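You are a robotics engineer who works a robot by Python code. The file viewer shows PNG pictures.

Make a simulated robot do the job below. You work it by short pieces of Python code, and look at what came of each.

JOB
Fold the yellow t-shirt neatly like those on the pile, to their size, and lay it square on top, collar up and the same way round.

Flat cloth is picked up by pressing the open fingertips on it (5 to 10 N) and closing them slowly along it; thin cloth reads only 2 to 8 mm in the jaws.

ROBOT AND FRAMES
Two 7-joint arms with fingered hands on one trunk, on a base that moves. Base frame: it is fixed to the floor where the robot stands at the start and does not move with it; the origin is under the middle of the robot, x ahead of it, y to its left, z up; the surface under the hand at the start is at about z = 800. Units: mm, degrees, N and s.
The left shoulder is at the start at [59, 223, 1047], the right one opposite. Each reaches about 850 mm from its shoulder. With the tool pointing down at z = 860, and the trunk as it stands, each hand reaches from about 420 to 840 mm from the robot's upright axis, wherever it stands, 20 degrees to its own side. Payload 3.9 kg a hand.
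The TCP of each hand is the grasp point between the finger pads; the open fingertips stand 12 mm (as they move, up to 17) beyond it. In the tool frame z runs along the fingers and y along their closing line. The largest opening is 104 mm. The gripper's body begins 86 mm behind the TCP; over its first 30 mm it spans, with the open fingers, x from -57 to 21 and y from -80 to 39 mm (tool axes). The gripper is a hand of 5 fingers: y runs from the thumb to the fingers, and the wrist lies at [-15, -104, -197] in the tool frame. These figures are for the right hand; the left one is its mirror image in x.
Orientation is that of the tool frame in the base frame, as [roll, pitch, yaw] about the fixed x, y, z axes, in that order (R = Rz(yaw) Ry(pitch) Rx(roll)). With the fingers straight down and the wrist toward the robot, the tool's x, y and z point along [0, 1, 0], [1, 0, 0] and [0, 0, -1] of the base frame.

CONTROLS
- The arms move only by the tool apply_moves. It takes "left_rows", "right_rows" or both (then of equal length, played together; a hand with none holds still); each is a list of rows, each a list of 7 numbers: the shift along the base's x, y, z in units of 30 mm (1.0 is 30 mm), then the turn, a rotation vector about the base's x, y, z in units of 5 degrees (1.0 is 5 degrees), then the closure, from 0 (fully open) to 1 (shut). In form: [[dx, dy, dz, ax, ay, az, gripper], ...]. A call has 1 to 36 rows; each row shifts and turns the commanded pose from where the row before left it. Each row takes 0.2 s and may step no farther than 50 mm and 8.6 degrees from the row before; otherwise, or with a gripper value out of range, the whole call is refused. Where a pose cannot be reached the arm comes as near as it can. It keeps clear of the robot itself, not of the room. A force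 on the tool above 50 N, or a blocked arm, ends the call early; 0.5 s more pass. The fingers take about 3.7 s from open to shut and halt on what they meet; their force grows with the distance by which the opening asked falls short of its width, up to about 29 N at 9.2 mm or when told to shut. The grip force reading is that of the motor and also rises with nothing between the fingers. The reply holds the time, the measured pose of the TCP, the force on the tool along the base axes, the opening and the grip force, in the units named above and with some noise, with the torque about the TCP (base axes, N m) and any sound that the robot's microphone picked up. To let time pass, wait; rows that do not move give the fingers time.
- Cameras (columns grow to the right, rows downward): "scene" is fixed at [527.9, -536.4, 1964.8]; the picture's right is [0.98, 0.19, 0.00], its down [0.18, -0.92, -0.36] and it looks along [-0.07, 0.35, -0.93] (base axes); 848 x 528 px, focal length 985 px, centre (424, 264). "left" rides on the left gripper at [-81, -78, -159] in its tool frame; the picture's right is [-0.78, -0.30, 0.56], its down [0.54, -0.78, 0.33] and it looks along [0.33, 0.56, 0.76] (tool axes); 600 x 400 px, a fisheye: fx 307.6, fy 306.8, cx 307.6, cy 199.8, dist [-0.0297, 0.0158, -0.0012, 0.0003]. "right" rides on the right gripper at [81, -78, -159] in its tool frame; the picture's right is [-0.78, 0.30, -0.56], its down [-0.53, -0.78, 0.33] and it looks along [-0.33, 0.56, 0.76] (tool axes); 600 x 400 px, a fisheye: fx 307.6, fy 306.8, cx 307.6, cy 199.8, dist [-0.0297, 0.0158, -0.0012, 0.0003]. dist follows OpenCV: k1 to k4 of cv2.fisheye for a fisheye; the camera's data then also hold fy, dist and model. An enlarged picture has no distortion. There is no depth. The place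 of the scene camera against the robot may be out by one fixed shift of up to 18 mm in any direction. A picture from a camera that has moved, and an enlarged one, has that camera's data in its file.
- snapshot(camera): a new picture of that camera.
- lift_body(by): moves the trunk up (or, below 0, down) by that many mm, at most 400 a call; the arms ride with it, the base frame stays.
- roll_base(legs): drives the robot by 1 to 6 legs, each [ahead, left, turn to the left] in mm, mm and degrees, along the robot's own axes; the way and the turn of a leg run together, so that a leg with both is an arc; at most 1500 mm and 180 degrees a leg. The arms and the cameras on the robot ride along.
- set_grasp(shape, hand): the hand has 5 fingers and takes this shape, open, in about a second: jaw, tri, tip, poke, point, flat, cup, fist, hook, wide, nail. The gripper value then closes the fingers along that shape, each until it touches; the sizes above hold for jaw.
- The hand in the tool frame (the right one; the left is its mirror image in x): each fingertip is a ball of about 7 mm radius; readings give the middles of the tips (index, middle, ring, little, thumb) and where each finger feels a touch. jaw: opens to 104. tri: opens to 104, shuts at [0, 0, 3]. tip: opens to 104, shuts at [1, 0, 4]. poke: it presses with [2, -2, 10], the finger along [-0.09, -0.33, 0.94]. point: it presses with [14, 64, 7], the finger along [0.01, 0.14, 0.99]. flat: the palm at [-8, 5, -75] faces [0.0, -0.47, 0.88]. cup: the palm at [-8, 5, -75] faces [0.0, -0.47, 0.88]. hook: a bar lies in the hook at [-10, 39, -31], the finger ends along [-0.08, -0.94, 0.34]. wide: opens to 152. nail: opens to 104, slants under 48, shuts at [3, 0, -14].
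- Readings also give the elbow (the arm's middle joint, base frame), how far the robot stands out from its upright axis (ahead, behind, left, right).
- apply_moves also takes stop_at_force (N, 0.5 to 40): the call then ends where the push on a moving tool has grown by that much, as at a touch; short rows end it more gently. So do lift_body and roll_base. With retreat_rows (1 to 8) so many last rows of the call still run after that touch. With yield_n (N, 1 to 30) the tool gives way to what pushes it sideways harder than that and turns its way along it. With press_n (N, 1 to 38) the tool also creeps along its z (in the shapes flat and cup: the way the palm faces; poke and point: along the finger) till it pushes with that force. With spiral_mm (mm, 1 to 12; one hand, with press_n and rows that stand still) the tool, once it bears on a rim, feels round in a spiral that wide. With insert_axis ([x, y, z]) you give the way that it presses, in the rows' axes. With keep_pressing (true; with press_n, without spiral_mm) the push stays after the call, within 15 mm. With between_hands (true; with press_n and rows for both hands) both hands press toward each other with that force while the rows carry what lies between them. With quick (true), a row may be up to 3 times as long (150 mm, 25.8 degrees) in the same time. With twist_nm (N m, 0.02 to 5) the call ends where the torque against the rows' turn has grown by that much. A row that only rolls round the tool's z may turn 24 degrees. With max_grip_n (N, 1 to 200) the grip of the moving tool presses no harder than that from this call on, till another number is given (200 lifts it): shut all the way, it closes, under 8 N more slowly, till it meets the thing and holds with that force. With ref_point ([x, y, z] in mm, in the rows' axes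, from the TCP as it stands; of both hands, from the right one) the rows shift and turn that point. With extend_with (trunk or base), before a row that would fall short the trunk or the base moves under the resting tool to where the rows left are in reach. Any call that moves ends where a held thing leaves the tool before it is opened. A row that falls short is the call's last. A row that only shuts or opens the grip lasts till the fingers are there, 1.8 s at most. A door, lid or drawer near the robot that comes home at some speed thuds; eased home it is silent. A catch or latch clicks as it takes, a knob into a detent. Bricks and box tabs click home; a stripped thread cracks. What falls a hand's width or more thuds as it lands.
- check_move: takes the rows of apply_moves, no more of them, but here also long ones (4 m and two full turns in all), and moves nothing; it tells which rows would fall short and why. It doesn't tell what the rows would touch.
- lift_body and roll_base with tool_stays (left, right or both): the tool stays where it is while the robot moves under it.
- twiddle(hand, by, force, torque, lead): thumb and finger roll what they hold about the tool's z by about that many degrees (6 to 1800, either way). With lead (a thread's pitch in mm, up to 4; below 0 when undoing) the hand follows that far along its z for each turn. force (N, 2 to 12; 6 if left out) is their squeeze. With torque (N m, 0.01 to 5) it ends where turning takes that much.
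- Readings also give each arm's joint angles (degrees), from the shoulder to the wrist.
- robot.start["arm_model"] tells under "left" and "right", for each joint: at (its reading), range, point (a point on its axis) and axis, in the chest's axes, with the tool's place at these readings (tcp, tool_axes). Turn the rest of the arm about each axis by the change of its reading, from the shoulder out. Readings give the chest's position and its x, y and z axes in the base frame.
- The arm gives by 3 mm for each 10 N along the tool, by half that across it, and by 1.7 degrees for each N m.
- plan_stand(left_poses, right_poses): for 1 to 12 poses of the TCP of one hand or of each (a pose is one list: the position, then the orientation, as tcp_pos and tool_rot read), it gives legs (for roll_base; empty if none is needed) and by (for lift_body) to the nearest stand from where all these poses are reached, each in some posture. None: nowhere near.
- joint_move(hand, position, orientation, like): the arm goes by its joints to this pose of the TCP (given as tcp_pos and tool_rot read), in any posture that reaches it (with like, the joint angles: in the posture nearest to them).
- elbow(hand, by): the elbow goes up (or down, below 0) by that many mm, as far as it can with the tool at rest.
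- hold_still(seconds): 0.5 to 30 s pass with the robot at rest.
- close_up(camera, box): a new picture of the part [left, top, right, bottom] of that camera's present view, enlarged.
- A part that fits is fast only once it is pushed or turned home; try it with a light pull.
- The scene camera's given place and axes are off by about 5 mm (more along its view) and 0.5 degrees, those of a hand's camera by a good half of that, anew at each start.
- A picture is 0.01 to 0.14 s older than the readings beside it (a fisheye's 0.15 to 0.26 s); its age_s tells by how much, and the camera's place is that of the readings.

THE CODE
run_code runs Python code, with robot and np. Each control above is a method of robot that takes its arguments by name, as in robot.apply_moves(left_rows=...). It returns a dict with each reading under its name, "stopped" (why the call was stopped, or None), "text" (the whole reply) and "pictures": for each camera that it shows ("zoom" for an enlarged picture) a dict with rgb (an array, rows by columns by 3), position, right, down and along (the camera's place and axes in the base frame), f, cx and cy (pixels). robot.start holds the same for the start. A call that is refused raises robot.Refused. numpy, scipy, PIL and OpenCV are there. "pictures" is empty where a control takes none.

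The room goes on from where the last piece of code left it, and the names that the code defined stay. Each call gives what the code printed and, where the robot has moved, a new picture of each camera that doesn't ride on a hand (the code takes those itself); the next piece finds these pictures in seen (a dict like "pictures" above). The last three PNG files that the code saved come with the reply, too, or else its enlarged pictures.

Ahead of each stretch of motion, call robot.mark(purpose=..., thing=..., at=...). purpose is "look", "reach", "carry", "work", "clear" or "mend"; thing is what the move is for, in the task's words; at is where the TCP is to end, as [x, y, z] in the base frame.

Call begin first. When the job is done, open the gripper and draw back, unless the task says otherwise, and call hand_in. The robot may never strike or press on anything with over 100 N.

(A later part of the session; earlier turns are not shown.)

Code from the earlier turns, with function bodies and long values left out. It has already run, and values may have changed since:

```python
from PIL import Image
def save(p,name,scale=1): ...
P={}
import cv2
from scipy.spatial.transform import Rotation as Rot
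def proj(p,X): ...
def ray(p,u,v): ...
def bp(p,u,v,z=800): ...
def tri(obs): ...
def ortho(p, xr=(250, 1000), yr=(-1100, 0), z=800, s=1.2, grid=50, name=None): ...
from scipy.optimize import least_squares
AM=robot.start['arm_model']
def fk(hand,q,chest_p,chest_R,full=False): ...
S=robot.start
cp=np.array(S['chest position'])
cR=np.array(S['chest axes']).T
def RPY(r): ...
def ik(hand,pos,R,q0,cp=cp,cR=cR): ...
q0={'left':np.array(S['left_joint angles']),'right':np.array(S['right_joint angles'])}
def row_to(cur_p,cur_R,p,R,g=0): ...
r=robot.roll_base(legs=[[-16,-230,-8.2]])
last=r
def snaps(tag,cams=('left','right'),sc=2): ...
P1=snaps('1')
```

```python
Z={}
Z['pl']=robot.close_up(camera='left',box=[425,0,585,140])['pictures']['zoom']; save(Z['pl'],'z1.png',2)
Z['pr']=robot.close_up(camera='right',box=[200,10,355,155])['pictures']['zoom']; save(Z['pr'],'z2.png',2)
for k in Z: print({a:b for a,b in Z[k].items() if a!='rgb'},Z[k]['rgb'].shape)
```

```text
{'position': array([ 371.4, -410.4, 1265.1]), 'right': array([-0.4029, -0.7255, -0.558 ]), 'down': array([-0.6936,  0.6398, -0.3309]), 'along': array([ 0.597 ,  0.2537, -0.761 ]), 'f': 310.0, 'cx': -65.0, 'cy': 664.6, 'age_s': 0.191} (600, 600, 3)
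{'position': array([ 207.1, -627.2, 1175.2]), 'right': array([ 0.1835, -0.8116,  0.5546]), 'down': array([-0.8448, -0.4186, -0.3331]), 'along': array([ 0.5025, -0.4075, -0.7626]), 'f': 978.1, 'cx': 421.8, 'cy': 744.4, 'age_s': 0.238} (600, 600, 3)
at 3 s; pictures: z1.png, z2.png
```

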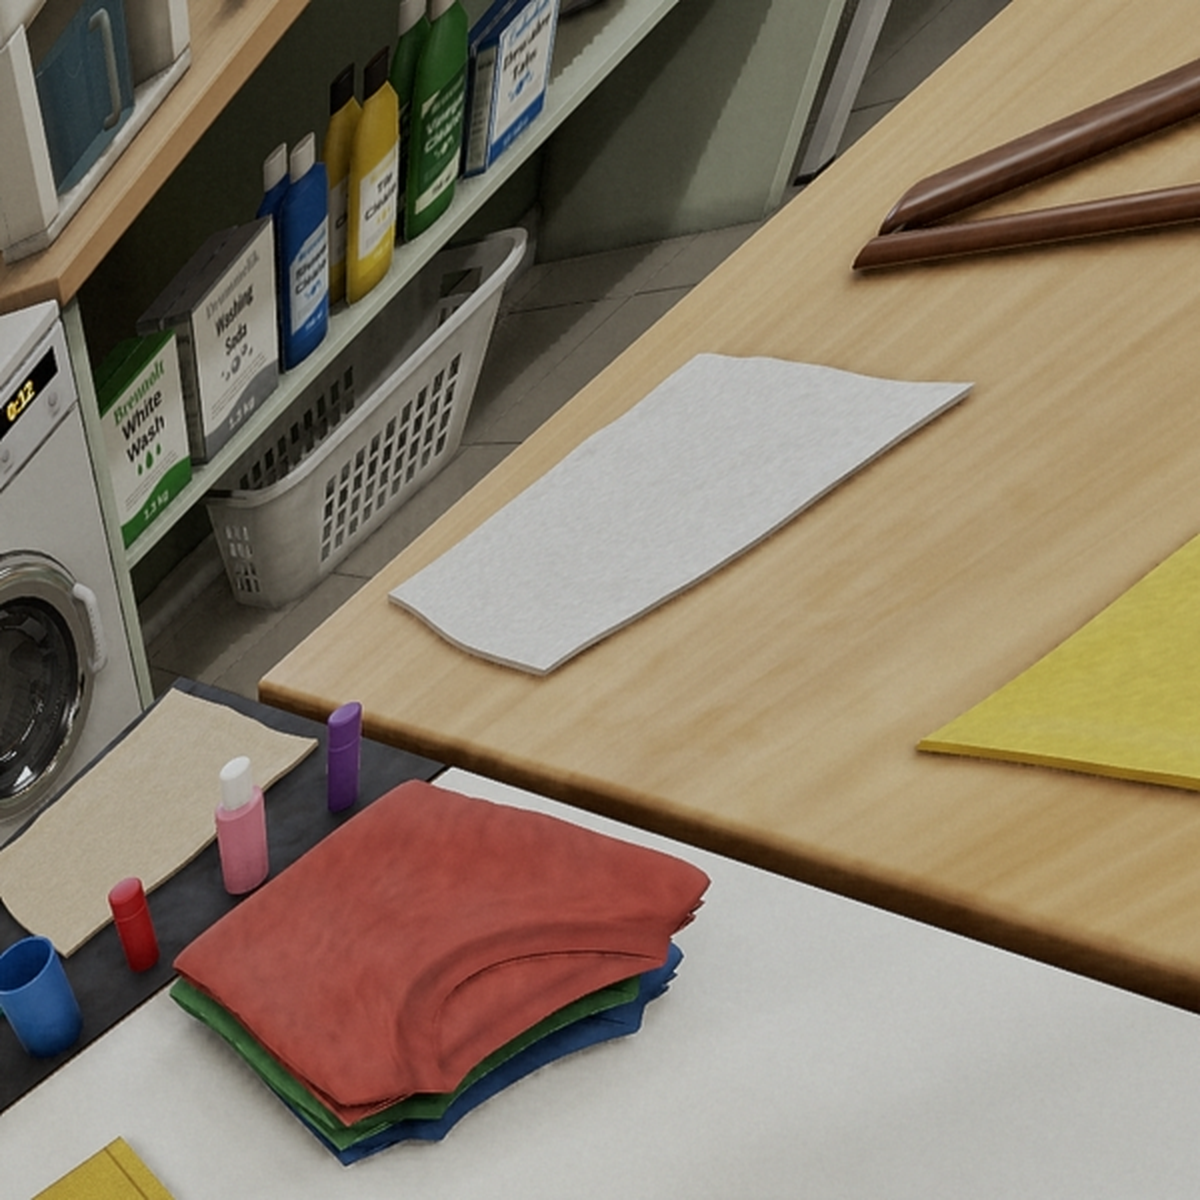

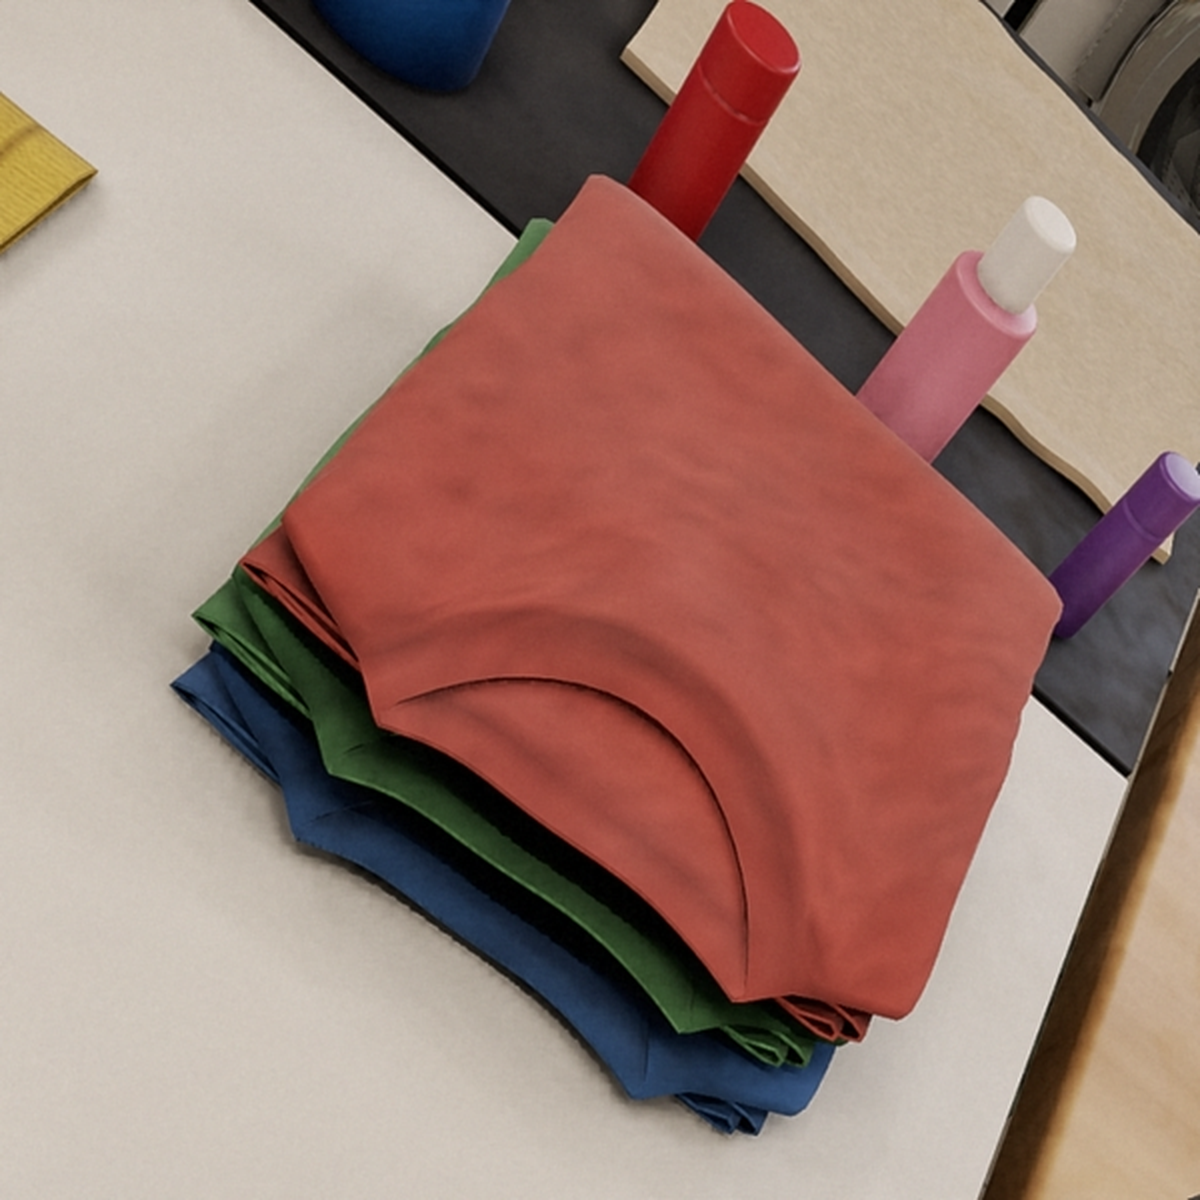

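```python
TH=np.radians(-8.1); U=np.array([np.cos(TH),np.sin(TH),0]); V=np.array([-np.sin(TH),np.cos(TH),0]); ZZ=np.array([0,0,1.])
RT=np.stack([U,V,ZZ],1)   # table->base
def T(X): return np.asarray(X,float)@RT
def B(x): return np.asarray(x,float)@RT.T
pp={'FL':((175,965),(598,176)),'FR':((415,781),(1060,600)),'NR':((710,878),(905,1017)),'cR':((668,966),(738,1001)),'cL':((450,1092),(380,724)),'NL':((335,1103),(283,517)),'blueNL':((345,1164),(171,685)),'bluecL':((441,1140),(297,841)),'bluecR':((639,1032),(635,1098)),'hemfar':((121,1137),(97,172)),
 'redtop':((125,885),(762,35)),'pinktop':((235,768),(1050,225)),'purpletop':((345,710),(1185,477)),'tablecorner':((450,767),(1128,777))}
for k,(a,b) in pp.items():
    X,e=tri([(Z['pl'],a[0]/2,a[1]/2),(Z['pr'],b[0]/2,b[1]/2)]); print(k,T(X).round(1),e)
def orthoT(p,ur=(300,950),vr=(-800,100),z=800,s=1.5,grid=50,name=None):
    us=np.arange(ur[1],ur[0],-1/s); vs=np.arange(vr[1],vr[0],-1/s)
    Y,X=np.meshgrid(vs,us); W=B(np.stack([X,Y,np.full_like(X,z)],-1))
    uv=proj(p,W).astype(np.float32)
    im=np.ascontiguousarray(cv2.remap(p['rgb'],uv[...,0],uv[...,1],cv2.INTER_CUBIC,borderValue=(0,0,0)))
    if grid:
        ov=im.copy()
        gx=range(int(np.ceil(ur[0]/grid))*grid,ur[1],grid); gy=range(int(np.ceil(vr[0]/grid))*grid,vr[1],grid)
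        for x in gx:
            r=int(round((ur[1]-x)*s)); cv2.line(ov,(0,r),(im.shape[1],r),(0,200,255),1)
        for y in gy:
            c=int(round((vr[1]-y)*s)); cv2.line(ov,(c,0),(c,im.shape[0]),(0,200,255),1)
        im=cv2.addWeighted(im,0.65,ov,0.35,0)
        for x in gx:
            r=int(round((ur[1]-x)*s)); cv2.putText(im,str(x),(2,r-2),cv2.FONT_HERSHEY_SIMPLEX,0.45,(255,0,0),1)
        for y in gy:
            c=int(round((vr[1]-y)*s)); cv2.putText(im,str(y),(c+2,12),cv2.FONT_HERSHEY_SIMPLEX,0.45,(255,0,0),1)
    if name: Image.fromarray(im).save(name)
    return im
orthoT(P1['left'],name='a.png');orthoT(P['right'],name='b.png');orthoT(Z['pr'],ur=(580,920),vr=(-780,-460),z=850,s=3,grid=20,name='c.png')
print(T([-31.2,-234.9,0]))
```

```text
FL [ 844.9 -527.9  854.7] [2.5, 2.5]
FR [ 833.6 -694.3  862.7] [3.2, 3.2]
NR [ 651.2 -701.2  861.1] [2.1, 2.1]
cR [ 624.6 -663.5  855.9] [1.2, 1.2]
cL [ 631.1 -566.7  849.6] [1.2, 1.2]
NL [ 665.6 -525.7  849. ] [2.2, 2.2]
blueNL [ 649.7 -522.   800.9] [1.8, 1.8]
bluecL [ 626.9 -564.4  807.5] [1.1, 1.1]
bluecR [ 620.  -661.1  813.2] [1.1, 1.1]
hemfar [ 781.4 -429.5  797.6] [1.5, 1.5]
redtop [ 931.1 -539.8  874.2] [5.5, 5.5]
pinktop [ 929.3 -634.5  893.5] [4.1, 4.1]
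purpletop [ 928.9 -714.8  868.8] [4.6, 4.6]
tablecorner [ 883.2 -761.5  803.1] [3.3, 3.3]
[   2.20896126 -236.95267563    0.        ]
at 3 s; pictures: a.png, b.png, c.png
```

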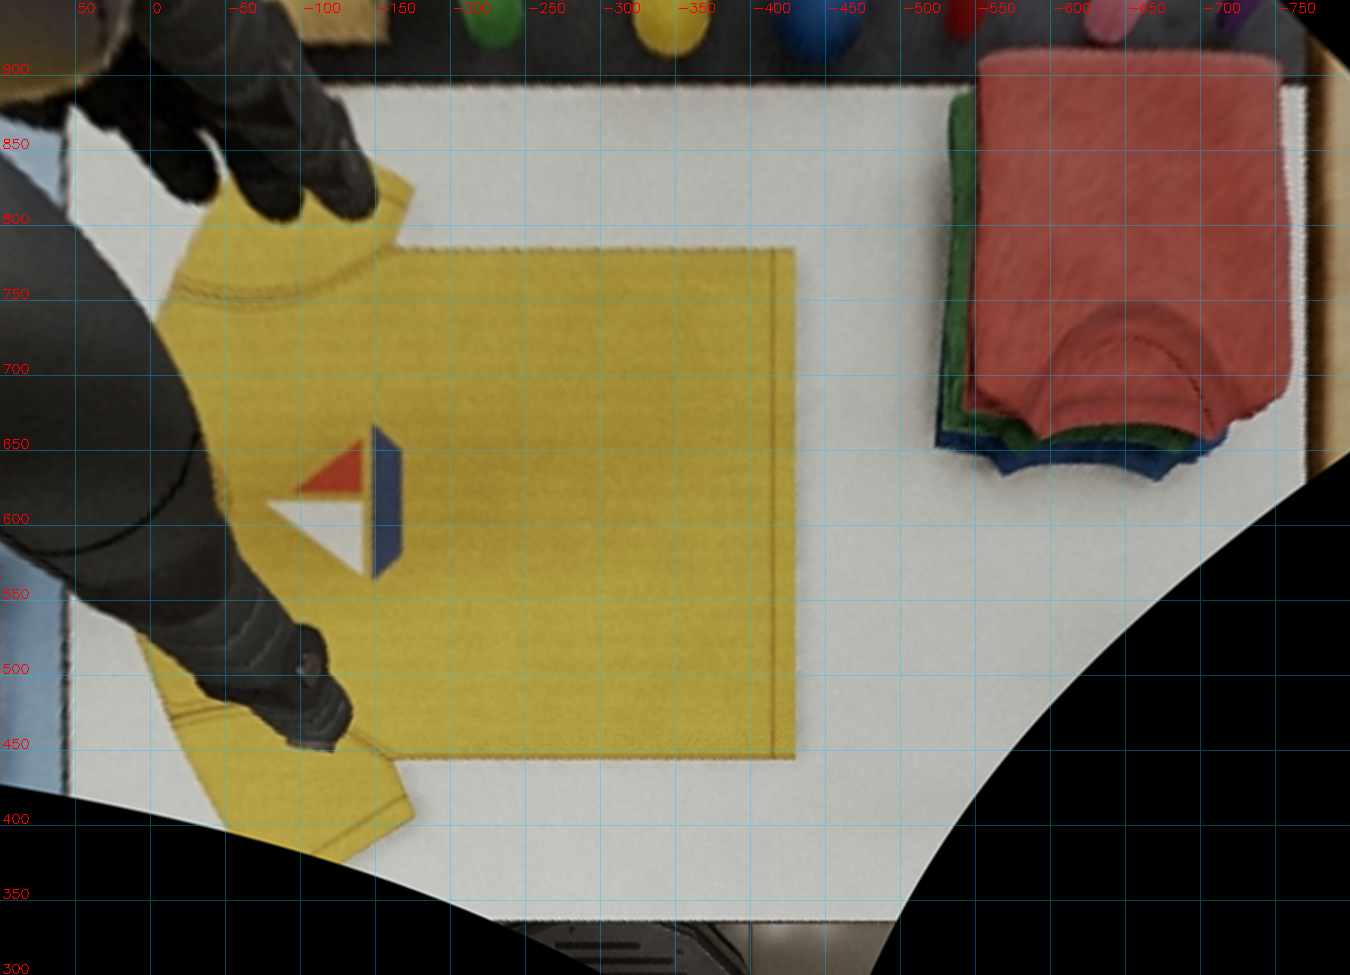

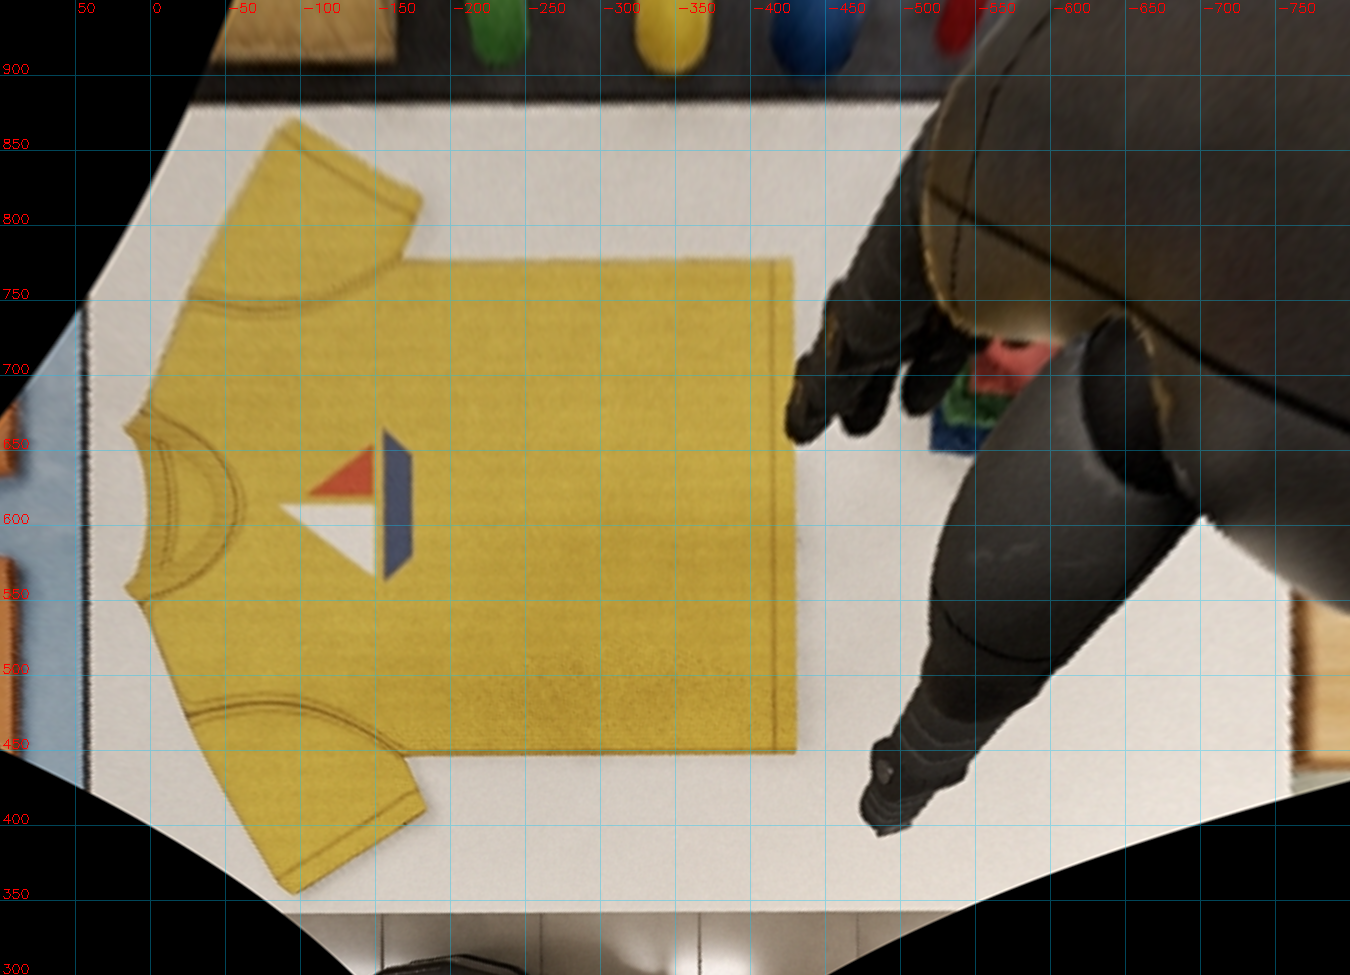

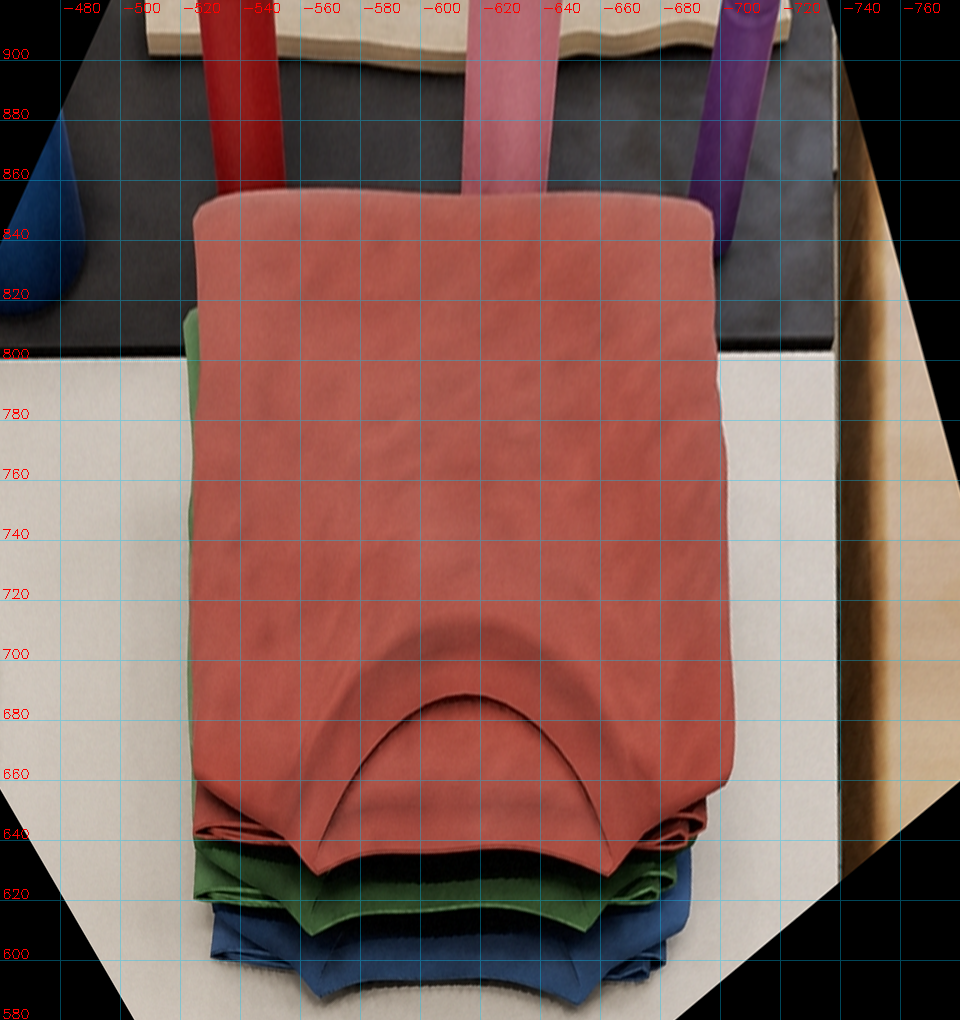

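```python
from scipy.spatial.transform import Slerp
from scipy.interpolate import PchipInterpolator, CubicSpline
R0=np.array([[0,1,0],[1,0,0],[0,0,-1.]])  # nominal tool in table axes
def RO(yaw=0,tilt=0,roll=0):
    # table axes. yaw: pointing direction from +u toward +v; tilt>0: fingers swing forward; roll>0: top of hand leans to its right
    return Rot.from_euler('z',yaw,degrees=True).as_matrix()@Rot.from_euler('x',roll,degrees=True).as_matrix()@Rot.from_euler('y',-tilt,degrees=True).as_matrix()@R0
def cur(h,r=None):
    r=r or last
    return T(r[h+'_tcp_pos']), RT.T@RPY(r[h+'_tool_rot'])
def rows_from(h,seq,start=None):
    p,R=start or cur(h); out=[]
    for q,Q,g in seq:
        d=B(np.array(q,float)-p)/30; w=B(Rot.from_matrix(Q@R.T).as_rotvec(degrees=True))/5
        out.append([float(x) for x in list(d)+list(w)+[g]]); p=np.array(q,float); R=Q
    return out
def ease(n,k=1.0):
    t=np.arange(1,n+1)/n
    return (1-k)*t+k*(0.5-0.5*np.cos(np.pi*t))
def path(keys,n,k=0.6,ts=None,lin=False):
    # keys: list of (pos,R,g), first is the start
    Pp=np.array([x[0] for x in keys],float); G=np.array([x[2] for x in keys],float)
    if ts is None:
        d=np.r_[0,np.cumsum(np.linalg.norm(np.diff(Pp,axis=0),axis=1)+1e-3)]; ts=d/d[-1]
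    s=np.clip(ease(n,k),0,1)
    pos=np.stack([np.interp(s,ts,Pp[:,i]) for i in range(3)],1) if lin else PchipInterpolator(ts,Pp)(s)
    Rs=Slerp(ts,Rot.from_matrix([x[1] for x in keys]))(s).as_matrix(); g=np.interp(s,ts,G)
    return [(pos[i],Rs[i],float(np.clip(g[i],0,1))) for i in range(n)]
def show(r):
    print('t',r['time'],'stopped',r['stopped'])
    for h in ('left','right'):
        p,R=cur(h,r)
        print(h,'T',p.round(1),'rot',r[h+'_tool_rot'],'F',T(r[h+'_contact_force']).round(1),'M',T(r[h+'_torque']).round(2),'w',r[h+'_width'],'gf',r[h+'_gripper_force'])
        print('   tips',r[h+'_fingertips'],'q',r[h+'_joint angles'])
    known=('time','left_','right_','trunk','robot x','stands','chest')
    for l in r['text'].split('\n'):
        if not l.startswith(known) or 'touch' in l or 'mean' in l: print('  >',l)
def move(L=None,R=None,**kw):
    global last
    a={}
    if L: a['left_rows']=rows_from('left',L)
    if R: a['right_rows']=rows_from('right',R)
    last=robot.apply_moves(**a,**kw); show(last); return last
def chk(L=None,R=None):
    a={}
    if L: a['left_rows']=rows_from('left',L)
    if R: a['right_rows']=rows_from('right',R)
    t=robot.check_move(**a)['text']; return '\n'.join(l for l in t.split('\n') if 'fingertips at' not in l)
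print(cur('left'),cur('right'))
seq=[(524,830,0),(524,808,0),(540,1000,15),(540,1190,35),(700,980,20),(530,815,25)]
print(chk([((u,-32,z),RO(0,t),0) for u,z,t in seq],[((u,-408,z),RO(0,t),0) for u,z,t in seq]))
```

```text
(array([ 503.34473865, -273.40569503, 1105.2       ]), array([[-2.09553564e-16,  9.99998477e-01, -1.74532837e-03],
       [ 9.99998477e-01,  3.04617111e-06,  1.74532571e-03],
       [ 1.74532837e-03, -1.74532571e-03, -9.99996954e-01]])) (array([ 370.76461665, -672.56858315, 1015.6       ]), array([[-2.09553564e-16,  9.99998477e-01, -1.74532837e-03],
       [ 9.99998477e-01,  3.04617111e-06,  1.74532571e-03],
       [ 1.74532837e-03, -1.74532571e-03, -9.99996954e-01]]))
every row is in reach
at 3 s; pictures: scene
```

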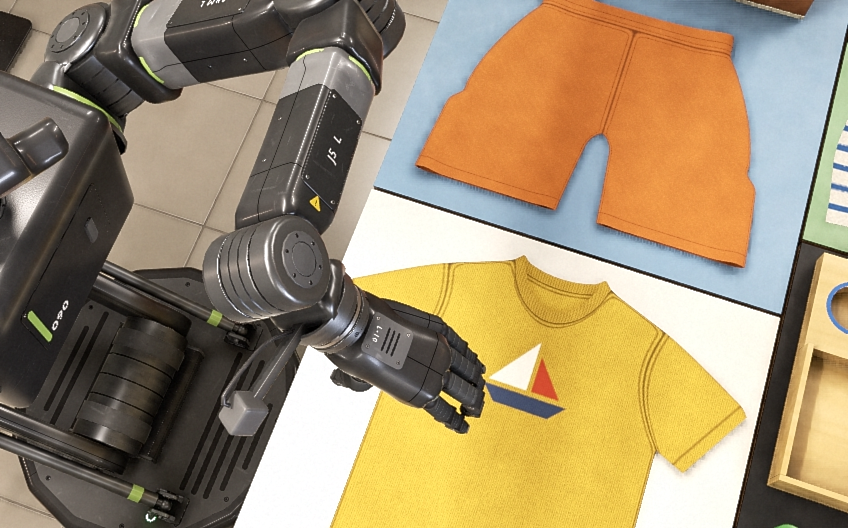

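```python
BASE=np.array([2.2,-237.,0])
def emu(p,R,bu,bv,hd):
    Rz=Rot.from_euler('z',-hd,degrees=True).as_matrix()
    return BASE+Rz@(np.array(p,float)-[bu,bv,0]), Rz@R
def test2(c,yaw,sep,base,z=806,roll=15,tilt=0,yo=0):
    lft=np.array([-np.sin(np.radians(yaw)),np.cos(np.radians(yaw)),0])
    pl=np.r_[c,z]+lft*sep/2; pr=np.r_[c,z]-lft*sep/2
    a=emu(pl,RO(yaw-yo,tilt,-roll),*base); b=emu(pr,RO(yaw+yo,tilt,roll),*base)
    L=[((524,-32,900),RO(),0.6),(a[0]+[0,0,80],a[1],0.6),(a[0],a[1],0.6)]
    R=[((524,-408,900),RO(),0.6),(b[0]+[0,0,80],b[1],0.6),(b[0],b[1],0.6)]
    return chk(L,R)
for yaw in (-90,-65,-45):
    for base in ((2,-237,0),(20,-100,-15),(20,0,-30),(30,100,-40)):
        print(yaw,base,test2([614,-206],yaw,125,base)[:330])
for roll in (0,10,15,20):
    print('pile',roll,test2([790,-613],0,125,(2,-613,0),z=865,roll=roll,tilt=0)[:300])
```

```text
-90 (2, -237, 0) left hand would fall short: row 2, 3 (row 2: the arm is stretched; short by 35.0 mm and 13.0 degrees; the last pose is in reach with the trunk moved by -150.0 mm; with extend_with the robot looks for a place from which the rows are in reach)
right hand would fall short: row 2, 3 (row 2: the arm would meet the other arm; short by
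-90 (20, -100, -15) left hand would fall short: row 2, 3 (row 2: the arm is stretched; short by 6.0 mm and 2.0 degrees; the last pose is in reach with the trunk moved by -150.0 mm; with extend_with the robot looks for a place from which the rows are in reach)
-90 (20, 0, -30) every row is in reach
-90 (30, 100, -40) every row is in reach
-65 (2, -237, 0) every row is in reach
-65 (20, -100, -15) every row is in reach
-65 (20, 0, -30) every row is in reach
-65 (30, 100, -40) every row is in reach
-45 (2, -237, 0) every row is in reach
-45 (20, -100, -15) every row is in reach
-45 (20, 0, -30) every row is in reach
-45 (30, 100, -40) every row is in reach
pile 0 left hand would fall short: row 2, 3 (row 2: the arm is stretched; short by 18.0 mm and 0.0 degrees; the last pose is in reach with the trunk moved by -50.0 mm; with extend_with the robot looks for a place from which the rows are in reach)
right hand would fall short: row 2, 3 (row 2: the arm is str
pile 10 left hand would fall short: row 2, 3 (row 2: the arm is stretched; short by 11.0 mm and 0.0 degrees; the last pose is in reach with the trunk moved by -50.0 mm; with extend_with the robot looks for a place from which the rows are in reach)
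right hand would fall short: row 2, 3 (row 2: the arm is str
pile 15 left hand would fall short: row 2, 3 (row 2: the arm is stretched; short by 7.0 mm and 0.0 degrees; another posture of the arm reaches the last pose; with extend_with the robot looks for a place from which the rows are in reach)
right hand would fall short: row 2 (row 2: the arm is stretched; short 
pile 20 left hand would fall short: row 2 (row 2: the arm is stretched; short by 4.0 mm and 0.0 degrees; another posture of the arm reaches the last pose; with extend_with the robot looks for a place from which the rows are in reach)
right hand would fall short: row 2 (row 2: the arm is stretched; short by
at 3 s; pictures: scene
```

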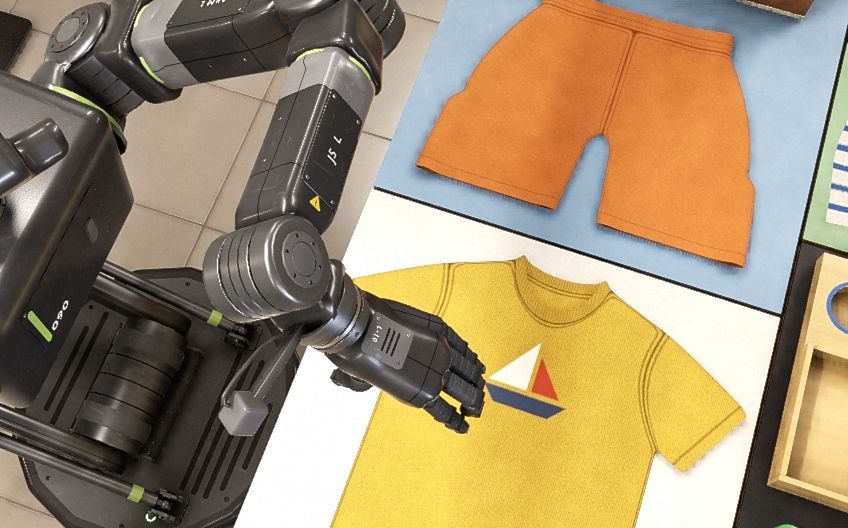

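```python
for roll,yo in ((0,0),(5,0),(10,0),(15,0),(0,10),(0,15),(5,10),(0,20)):
    print(roll,yo,test2([614,-206],-65,125,(2,-237,0),roll=roll,yo=yo)[:130].replace('\n',' '))
robot.mark(purpose="reach",thing="yellow t-shirt",at=B([524,-32,806]).tolist())
pl,Rl=cur('left'); pr,Rr=cur('right')
L=path([(pl,Rl,0),((520,-70,960),RO(),0.35),((524,-32,850),RO(),0.55)],14)
R=path([(pr,Rr,0),((505,-440,920),RO(),0.35),((524,-408,850),RO(),0.55)],14)
print(chk(L,R))
move(L,R)
P2=snaps('2')
```

```text
0 0 every row is in reach
5 0 every row is in reach
10 0 every row is in reach
15 0 every row is in reach
0 10 every row is in reach
0 15 every row is in reach
5 10 every row is in reach
0 20 every row is in reach
every row is in reach
t 6.5 stopped None
left T [523.4 -31.6 851.9] rot [-179.9, 0.0, 81.9] F [0.1 0.  0.3] M [-0.    0.02 -0.01] w 46.6 gf 0.0
   tips [[-5.1, 30.7, 4.3], [11.5, 31.0, 3.4], [27.3, 31.4, 0.0], [42.4, 33.3, -11.7], [0.2, -32.3, 2.8]] q [103.9, 54.8, -94.2, 118.5, 57.2, -72.9, 69.4]
right T [ 523.4 -408.2  851. ] rot [-179.9, 0.0, 81.9] F [0.1 0.4 0.3] M [-0.06  0.04 -0.04] w 47.4 gf 0.1
   tips [[5.6, 30.8, 4.5], [-11.1, 31.5, 3.4], [-26.8, 30.9, 0.2], [-43.3, 33.4, -12.5], [-0.2, -30.8, 2.3]] q [-44.8, 140.1, 46.3, 118.1, 63.6, -52.3, 87.9]
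  > left joints allow a turn about the tool's z of: [210.0, -120.0]
  > right joints allow a turn about the tool's z of: [40.0, -30.0]
at 7 s; pictures: scene, left_2.png, right_2.png
```

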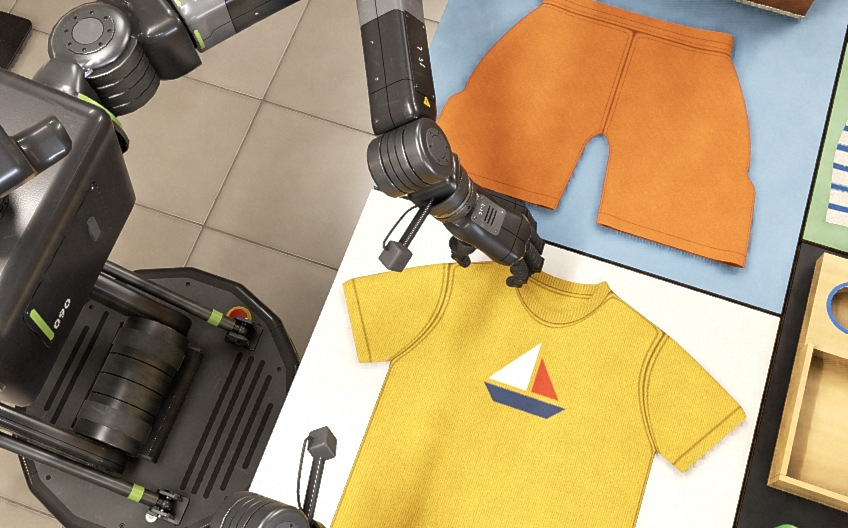

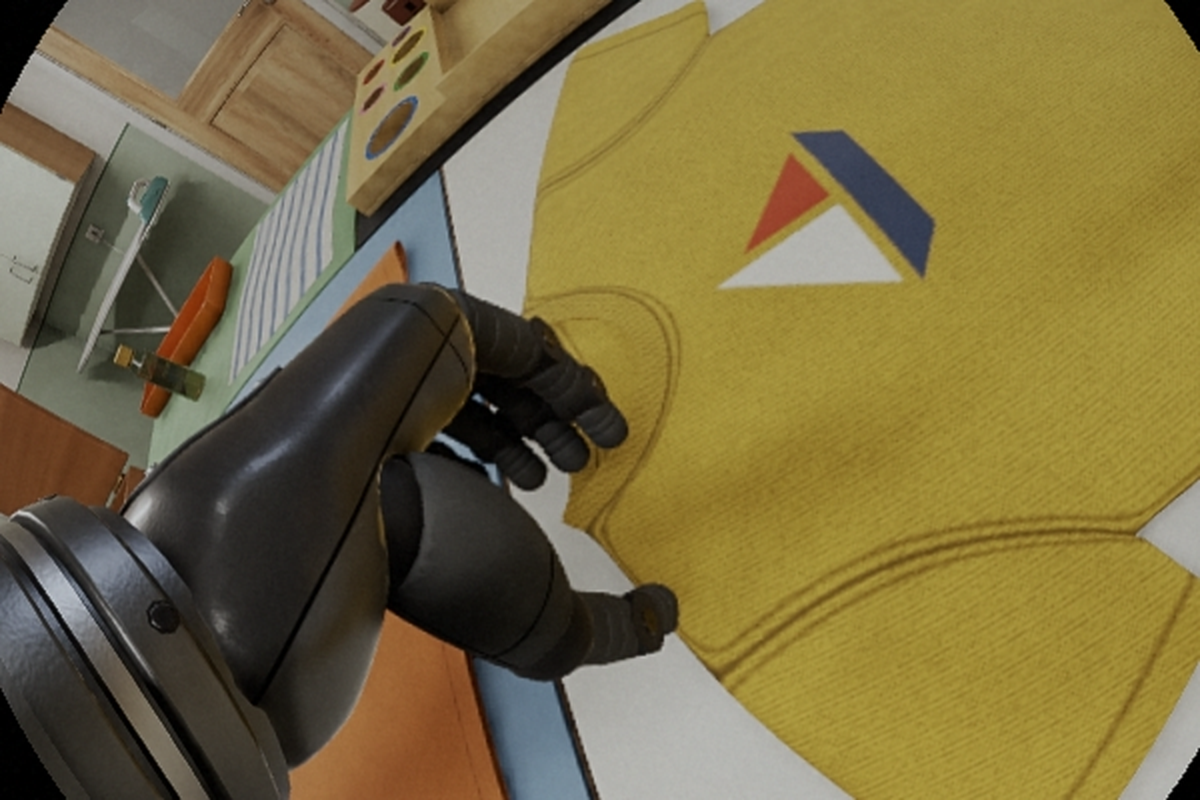

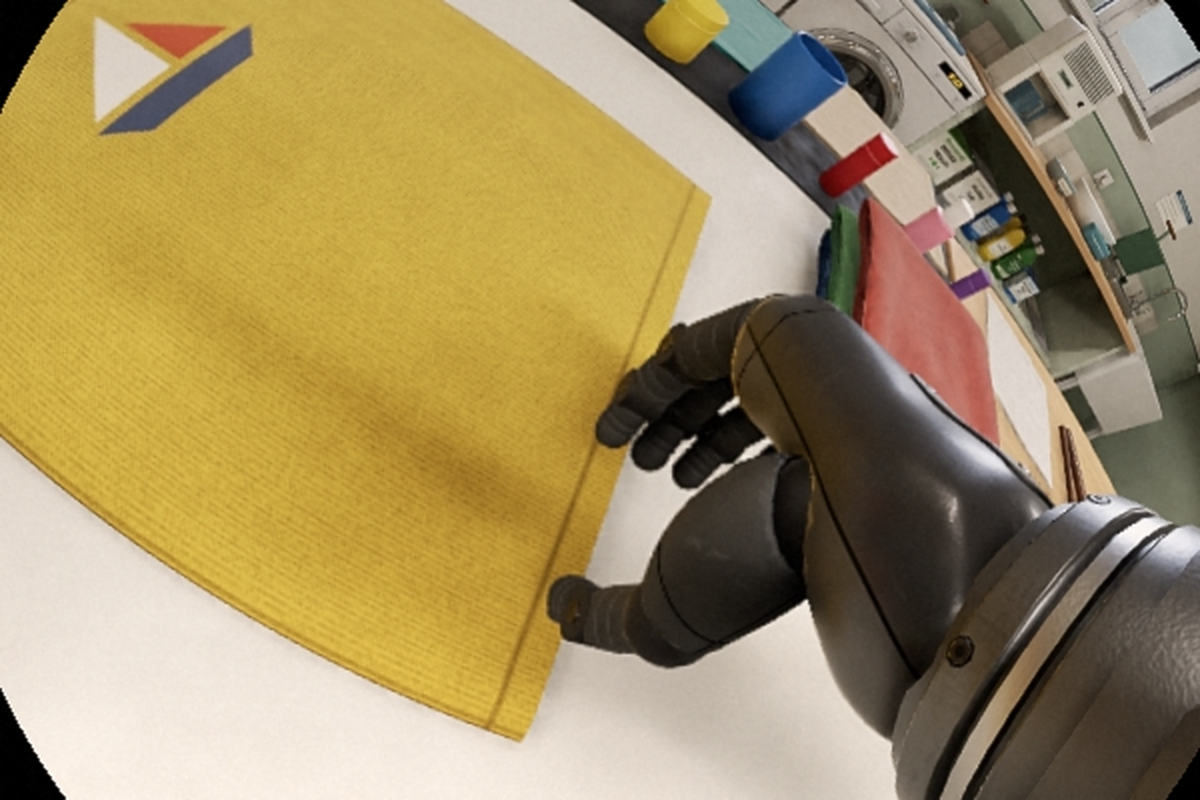

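```python
print(T(last['left_elbow']),T(last['right_elbow']))
for k,(ul,ur) in {'boat_top':((718,288),(97,17)),'boat_keel_near':((924,278),(100,134)),'boat_keel_far':((791,132),(251,25))}.items():
    print(k,[T(bp(p,a/2,b/2,801)).round(1) for p,(a,b) in ((P2['left'],ul),(P2['right'],ur))], T(tri([(P2['left'],ul[0]/2,ul[1]/2),(P2['right'],ur[0]/2,ur[1]/2)])[0]).round(1))
print('hem near',T(tri([(P2['right'],521/2,742/2),(P['right'],495/2,591/2),(P1['right'],174/2,277/2),(P1['left'],1061/2,542/2)])[0]))
print('hem far',T(tri([(P2['right'],711/2,197/2),(P['right'],668/2,288/2),(P1['right'],415/2,52/2),(P1['left'],842/2,224/2)])[0]))
orthoT(P2['left'],ur=(340,800),vr=(-250,80),z=801,s=2.5,grid=20,name='a.png');orthoT(P2['right'],ur=(400,820),vr=(-500,-120),z=801,s=2.5,grid=20,name='b.png');
```

```text
[ 265.15227379  244.80251572 1060.        ] [ 280.37622671 -657.04959592 1187.        ]
boat_top [array([617.8, -84.8, 801. ]), array([612.5, -91. , 801. ])] [618.8 -84.5 796.6]
boat_keel_near [array([ 563.7, -158.5,  801. ]), array([ 562.1, -159.9,  801. ])] [ 563.6 -158.7  799.8]
boat_keel_far [array([ 672.8, -158.5,  801. ]), array([ 662.9, -160. ,  801. ])] [ 667.7 -158.   801.1]
hem near [ 446.30622117 -430.80696009  802.08844781]
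hem far [ 779.70890267 -428.83018253  798.6876024 ]
at 7 s; pictures: a.png, b.png
```

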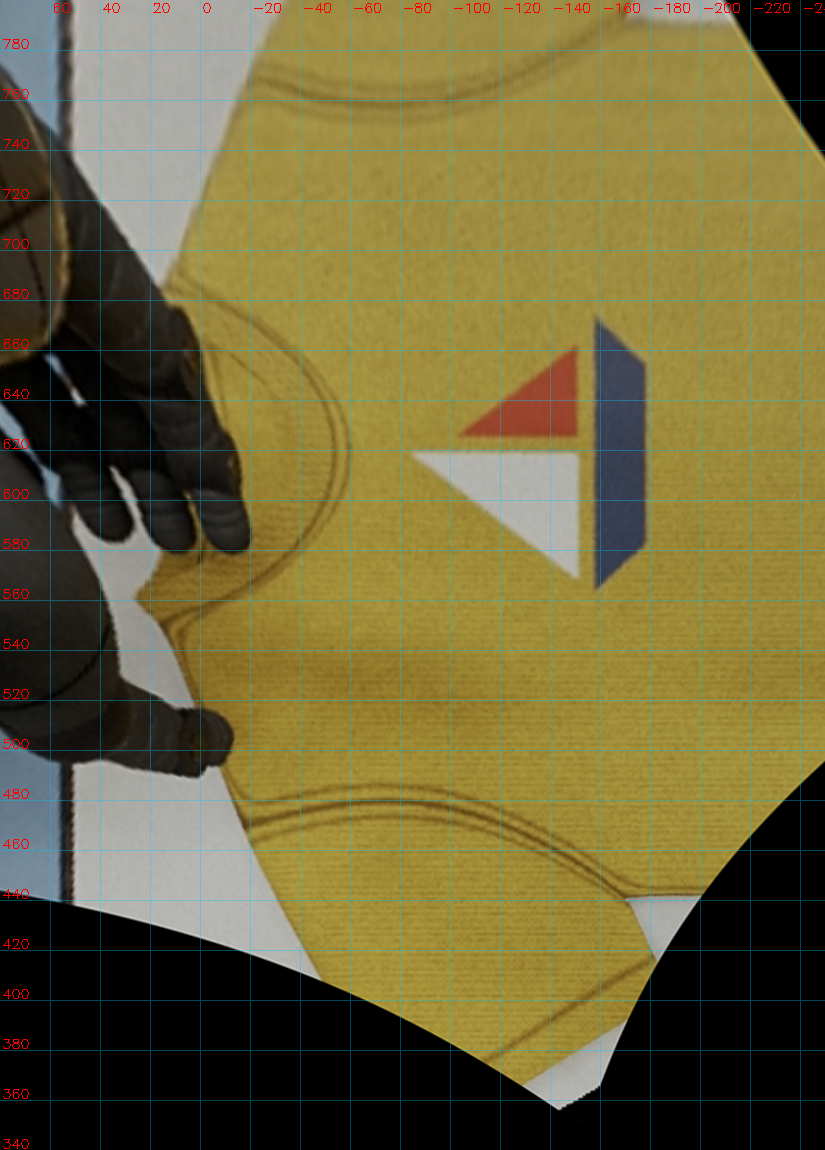

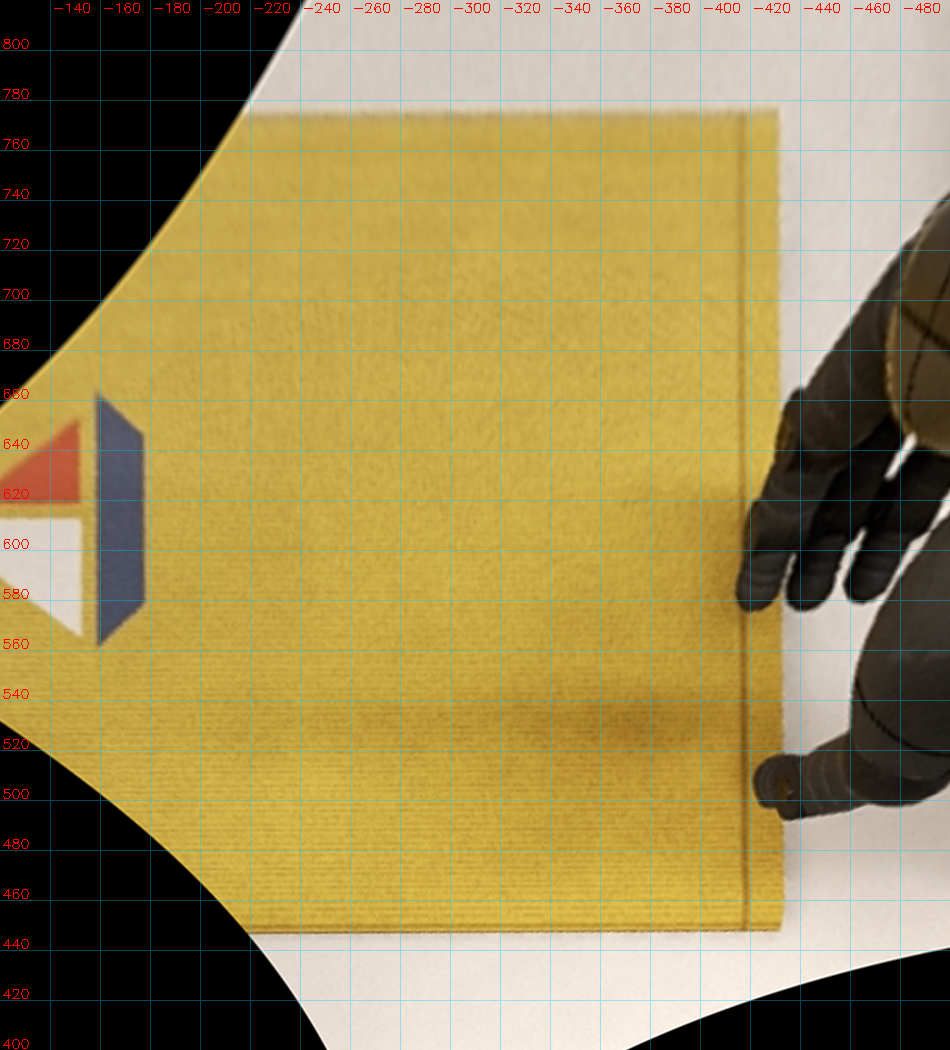

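```python
views=[('scene',P['scene']),('left',P['left']),('right',P['right']),('left',P1['left']),('right',P1['right']),('left',P2['left']),('right',P2['right'])]
feat={'nst':(354,-94),'nsb':(408,-182),'nap':(446,-168),'fst':(876,-94),'fsb':(820,-180),'fap':(781,-167),'bt':(615,-86),'kn':(563,-157),'kf':(666,-157),'cn':(559,20),'cf':(668,20),'hn':(446,-431),'hf':(780,-429),'shn':(473,-21),'shf':(757,-21)}
def patch(p,c,half,s=2,z=801):
    us=c[0]-np.arange(-half*s,half*s+1)/s; vs=c[1]-np.arange(-half*s,half*s+1)/s
    Y,X=np.meshgrid(vs,us); W=B(np.stack([X,Y,np.full_like(X,z)],-1)); uv=proj(p,W).astype(np.float32)
    im=cv2.remap(p['rgb'],uv[...,0],uv[...,1],cv2.INTER_CUBIC,borderValue=(0,0,0)).astype(np.float32)
    return im
def chroma(im):
    t=im.sum(-1,keepdims=True)+30
    return cv2.GaussianBlur(im/t,(0,0),1.5)
obs=[]
for k,c in feat.items():
    ref=views[2][1]
    tp=chroma(patch(ref,c,16)); line=k+': '
    for i,(cam,p) in enumerate(views):
        im=patch(p,c,34); 
        m=cv2.matchTemplate(chroma(im),tp,cv2.TM_CCOEFF_NORMED); _,sc,_,loc=cv2.minMaxLoc(m)
        du=-(loc[1]-36)/2; dv=-(loc[0]-36)/2
        win=im[loc[1]:loc[1]+65,loc[0]:loc[0]+65]; dark=(win.max(-1)<55).mean()
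        ok=sc>0.9 and dark<0.04 and max(abs(du),abs(dv))<17.5
        if ok: obs.append((k,i,proj(p,B([c[0]+du,c[1]+dv,801]))))
        line+=f'{i}:({du:.1f},{dv:.1f},{sc:.2f}){"" if ok else "x"} '
    print(line)
def adj(p,x):
    A=np.stack([p['right'],p['down'],p['along']],1); q=dict(p)
    q['position']=p['position']+A@x[:3]; A2=A@Rot.from_rotvec(x[3:],degrees=True).as_matrix()
    q['right'],q['down'],q['along']=A2.T; return q
keys=[k for k in feat if k not in('shn','shf')]; ci={'scene':0,'left':1,'right':2}
obs=[o for o in obs if o[0] in keys]
def res(x):
    out=[]
    for k,i,uv in obs:
        cam,p=views[i]; q=adj(p,x[6*ci[cam]:6*ci[cam]+6]); j=keys.index(k)
        out+=list((proj(q,B([x[19+2*j],x[20+2*j],x[18]]))-uv)/0.5)
    out+=list(x[0:3]/10)+list(x[3:6]/0.5)+list(x[6:9]/3)+list(x[9:12]/0.3)+list(x[12:15]/3)+list(x[15:18]/0.3)
    return np.array(out)
x0=np.r_[np.zeros(18),801,np.array([feat[k] for k in keys]).ravel()].astype(float)
s=least_squares(res,x0,loss='soft_l1'); print(s.x[:19].round(2),np.sqrt(np.mean(s.fun**2)))
for j,k in enumerate(keys): print(k,feat[k],s.x[19+2*j:21+2*j].round(1))
CAL={c:s.x[6*i:6*i+6] for c,i in ci.items()}
```

```text
nst: 0:(11.5,0.0,0.60)x 1:(-7.5,1.0,0.64)x 2:(0.0,0.0,1.00)x 3:(18.0,-18.0,0.29)x 4:(18.0,18.0,0.00)x 5:(18.0,-18.0,0.33)x 6:(18.0,18.0,0.00)x 
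nsb: 0:(11.5,0.5,0.99) 1:(-4.5,-0.5,0.99) 2:(0.0,0.0,1.00) 3:(-3.0,8.0,1.00) 4:(18.0,18.0,0.00)x 5:(18.0,13.0,0.36)x 6:(18.0,18.0,0.00)x 
nap: 0:(11.0,-0.5,0.99) 1:(-4.0,0.0,1.00) 2:(0.0,0.0,1.00) 3:(-2.0,8.0,0.99) 4:(12.0,-18.0,0.07)x 5:(-4.0,-1.0,0.99) 6:(18.0,-18.0,0.06)x 
fst: 0:(12.0,-1.5,0.82)x 1:(10.5,1.0,0.97)x 2:(0.0,0.0,1.00)x 3:(14.5,-18.0,0.47)x 4:(18.0,18.0,0.00)x 5:(18.0,3.5,0.77)x 6:(18.0,18.0,0.00)x 
fsb: 0:(8.5,-3.5,0.99) 1:(6.5,-3.0,1.00) 2:(0.0,0.0,1.00) 3:(7.5,6.5,1.00) 4:(18.0,18.0,0.00)x 5:(-12.0,6.5,0.54)x 6:(18.0,18.0,0.00)x 
fap: 0:(12.5,-4.5,0.98) 1:(6.0,-1.5,0.99) 2:(0.0,0.0,1.00) 3:(8.0,6.5,0.99) 4:(18.0,18.0,0.00)x 5:(15.5,-3.0,0.99) 6:(-18.0,-18.0,0.02)x 
bt: 0:(10.5,-2.5,0.99) 1:(1.0,1.0,1.00) 2:(0.0,0.0,1.00) 3:(2.5,9.5,1.00) 4:(-6.5,-12.5,0.00)x 5:(6.0,1.0,0.99) 6:(-4.0,-11.5,0.81)x 
kn: 0:(10.0,-1.5,0.99) 1:(-1.0,-1.0,1.00) 2:(0.0,0.0,1.00) 3:(1.0,7.5,1.00) 4:(0.0,-1.5,0.96) 5:(2.0,-1.5,0.98) 6:(-0.5,-2.5,0.99) 
kf: 0:(10.0,-2.0,0.98) 1:(2.0,-1.5,1.00) 2:(0.0,0.0,1.00) 3:(3.5,7.0,1.00) 4:(18.0,18.0,0.00)x 5:(9.5,-2.0,0.99) 6:(-1.0,-3.0,0.99) 
cn: 0:(13.0,-1.5,0.99) 1:(0.5,5.0,1.00) 2:(0.0,0.0,1.00) 3:(-8.5,16.0,0.12)x 4:(18.0,18.0,0.00)x 5:(4.0,8.0,0.85)x 6:(18.0,18.0,0.00)x 
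cf: 0:(13.5,-2.0,0.98) 1:(4.0,5.0,0.99) 2:(0.0,0.0,1.00) 3:(1.0,16.5,0.24)x 4:(18.0,18.0,0.00)x 5:(18.0,-2.0,0.60)x 6:(18.0,18.0,0.00)x 
hn: 0:(18.0,18.0,0.00)x 1:(18.0,18.0,0.00)x 2:(0.0,0.0,1.00) 3:(-3.5,0.5,1.00) 4:(-1.5,-0.5,1.00) 5:(18.0,18.0,0.00)x 6:(0.5,-2.5,1.00) 
hf: 0:(18.0,18.0,0.00)x 1:(5.0,-11.0,0.99) 2:(0.0,0.0,1.00) 3:(7.5,-1.5,1.00) 4:(-1.5,-1.0,1.00) 5:(18.0,18.0,0.00)x 6:(-0.5,-3.0,1.00) 
shn: 0:(11.5,-1.0,1.00) 1:(-3.5,4.0,1.00) 2:(0.0,0.0,1.00) 3:(-1.5,11.0,1.00) 4:(18.0,18.0,0.00)x 5:(-2.5,7.5,0.99) 6:(18.0,18.0,0.00)x 
shf: 0:(12.0,-1.5,0.98) 1:(6.0,4.0,0.99) 2:(0.0,0.0,1.00) 3:(7.5,10.5,1.00) 4:(18.0,18.0,0.00)x 5:(17.5,6.0,1.00)x 6:(18.0,18.0,0.00)x 
[-3.8800e+00 -3.2000e+00 -7.6500e+00  1.9000e-01 -5.5000e-01 -2.4000e-01
  4.1800e+00  3.2000e-01  2.6200e+00 -1.3000e-01  2.3000e-01 -7.0000e-02
  6.4000e-01  4.6000e-01 -9.7400e+00 -2.3000e-01  3.2000e-01  1.2000e-01
  8.0829e+02] 0.7162664296699481
nst (354, -94) [ 356.1 -113.4]
nsb (408, -182) [ 403.6 -182.5]
nap (446, -168) [ 441.4 -168.8]
fst (876, -94) [ 905.7 -121. ]
fsb (820, -180) [ 813.7 -182.3]
fap (781, -167) [ 777.1 -169.6]
bt (615, -86) [610.  -88.5]
kn (563, -157) [ 557.8 -158.7]
kf (666, -157) [ 660.9 -159. ]
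cn (559, 20) [555.2  18.8]
cf (668, 20) [664.6  18.7]
hn (446, -431) [ 440.3 -432.1]
hf (780, -429) [ 775.1 -432.4]
at 7 s; pictures: none, as the robot has not moved
```

```python
def pair(C,phi,off,z,tilt,g=1,al=179,ar=-204):
    n=np.array([np.cos(np.radians(phi)),np.sin(np.radians(phi)),0]); a=np.array([-n[1],n[0],0]); c=np.r_[C,z]+off*n
    return (c+al*a,RO(phi,tilt),g),(c+ar*a,RO(phi,tilt),g)
for phi in (0,25,32):
    ks=[pair((612,-206),0,-88,808,0),pair((612,-206),0,-88,1000,10),pair((615,-215),phi,-88,1175,30),pair((615,-215),phi,88,965,15),pair((615,-215),phi,-72,815,20)]
    print(phi,chk([k[0] for k in ks],[k[1] for k in ks]))
```

```text
0 every row is in reach
25 right hand would fall short: row 4, 5 (row 4: joint 1, 2 at its end (1 is at the shoulder); short by 80.0 mm and 4.0 degrees; another posture of the arm reaches the last pose; with extend_with the robot looks for a place from which the rows are in reach)
32 right hand would fall short: row 4, 5 (row 4: joint 2 at its end (1 is at the shoulder); short by 123.0 mm and 7.0 degrees; another posture of the arm reaches the last pose; with extend_with the robot looks for a place from which the rows are in reach)
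at 7 s; pictures: scene
```

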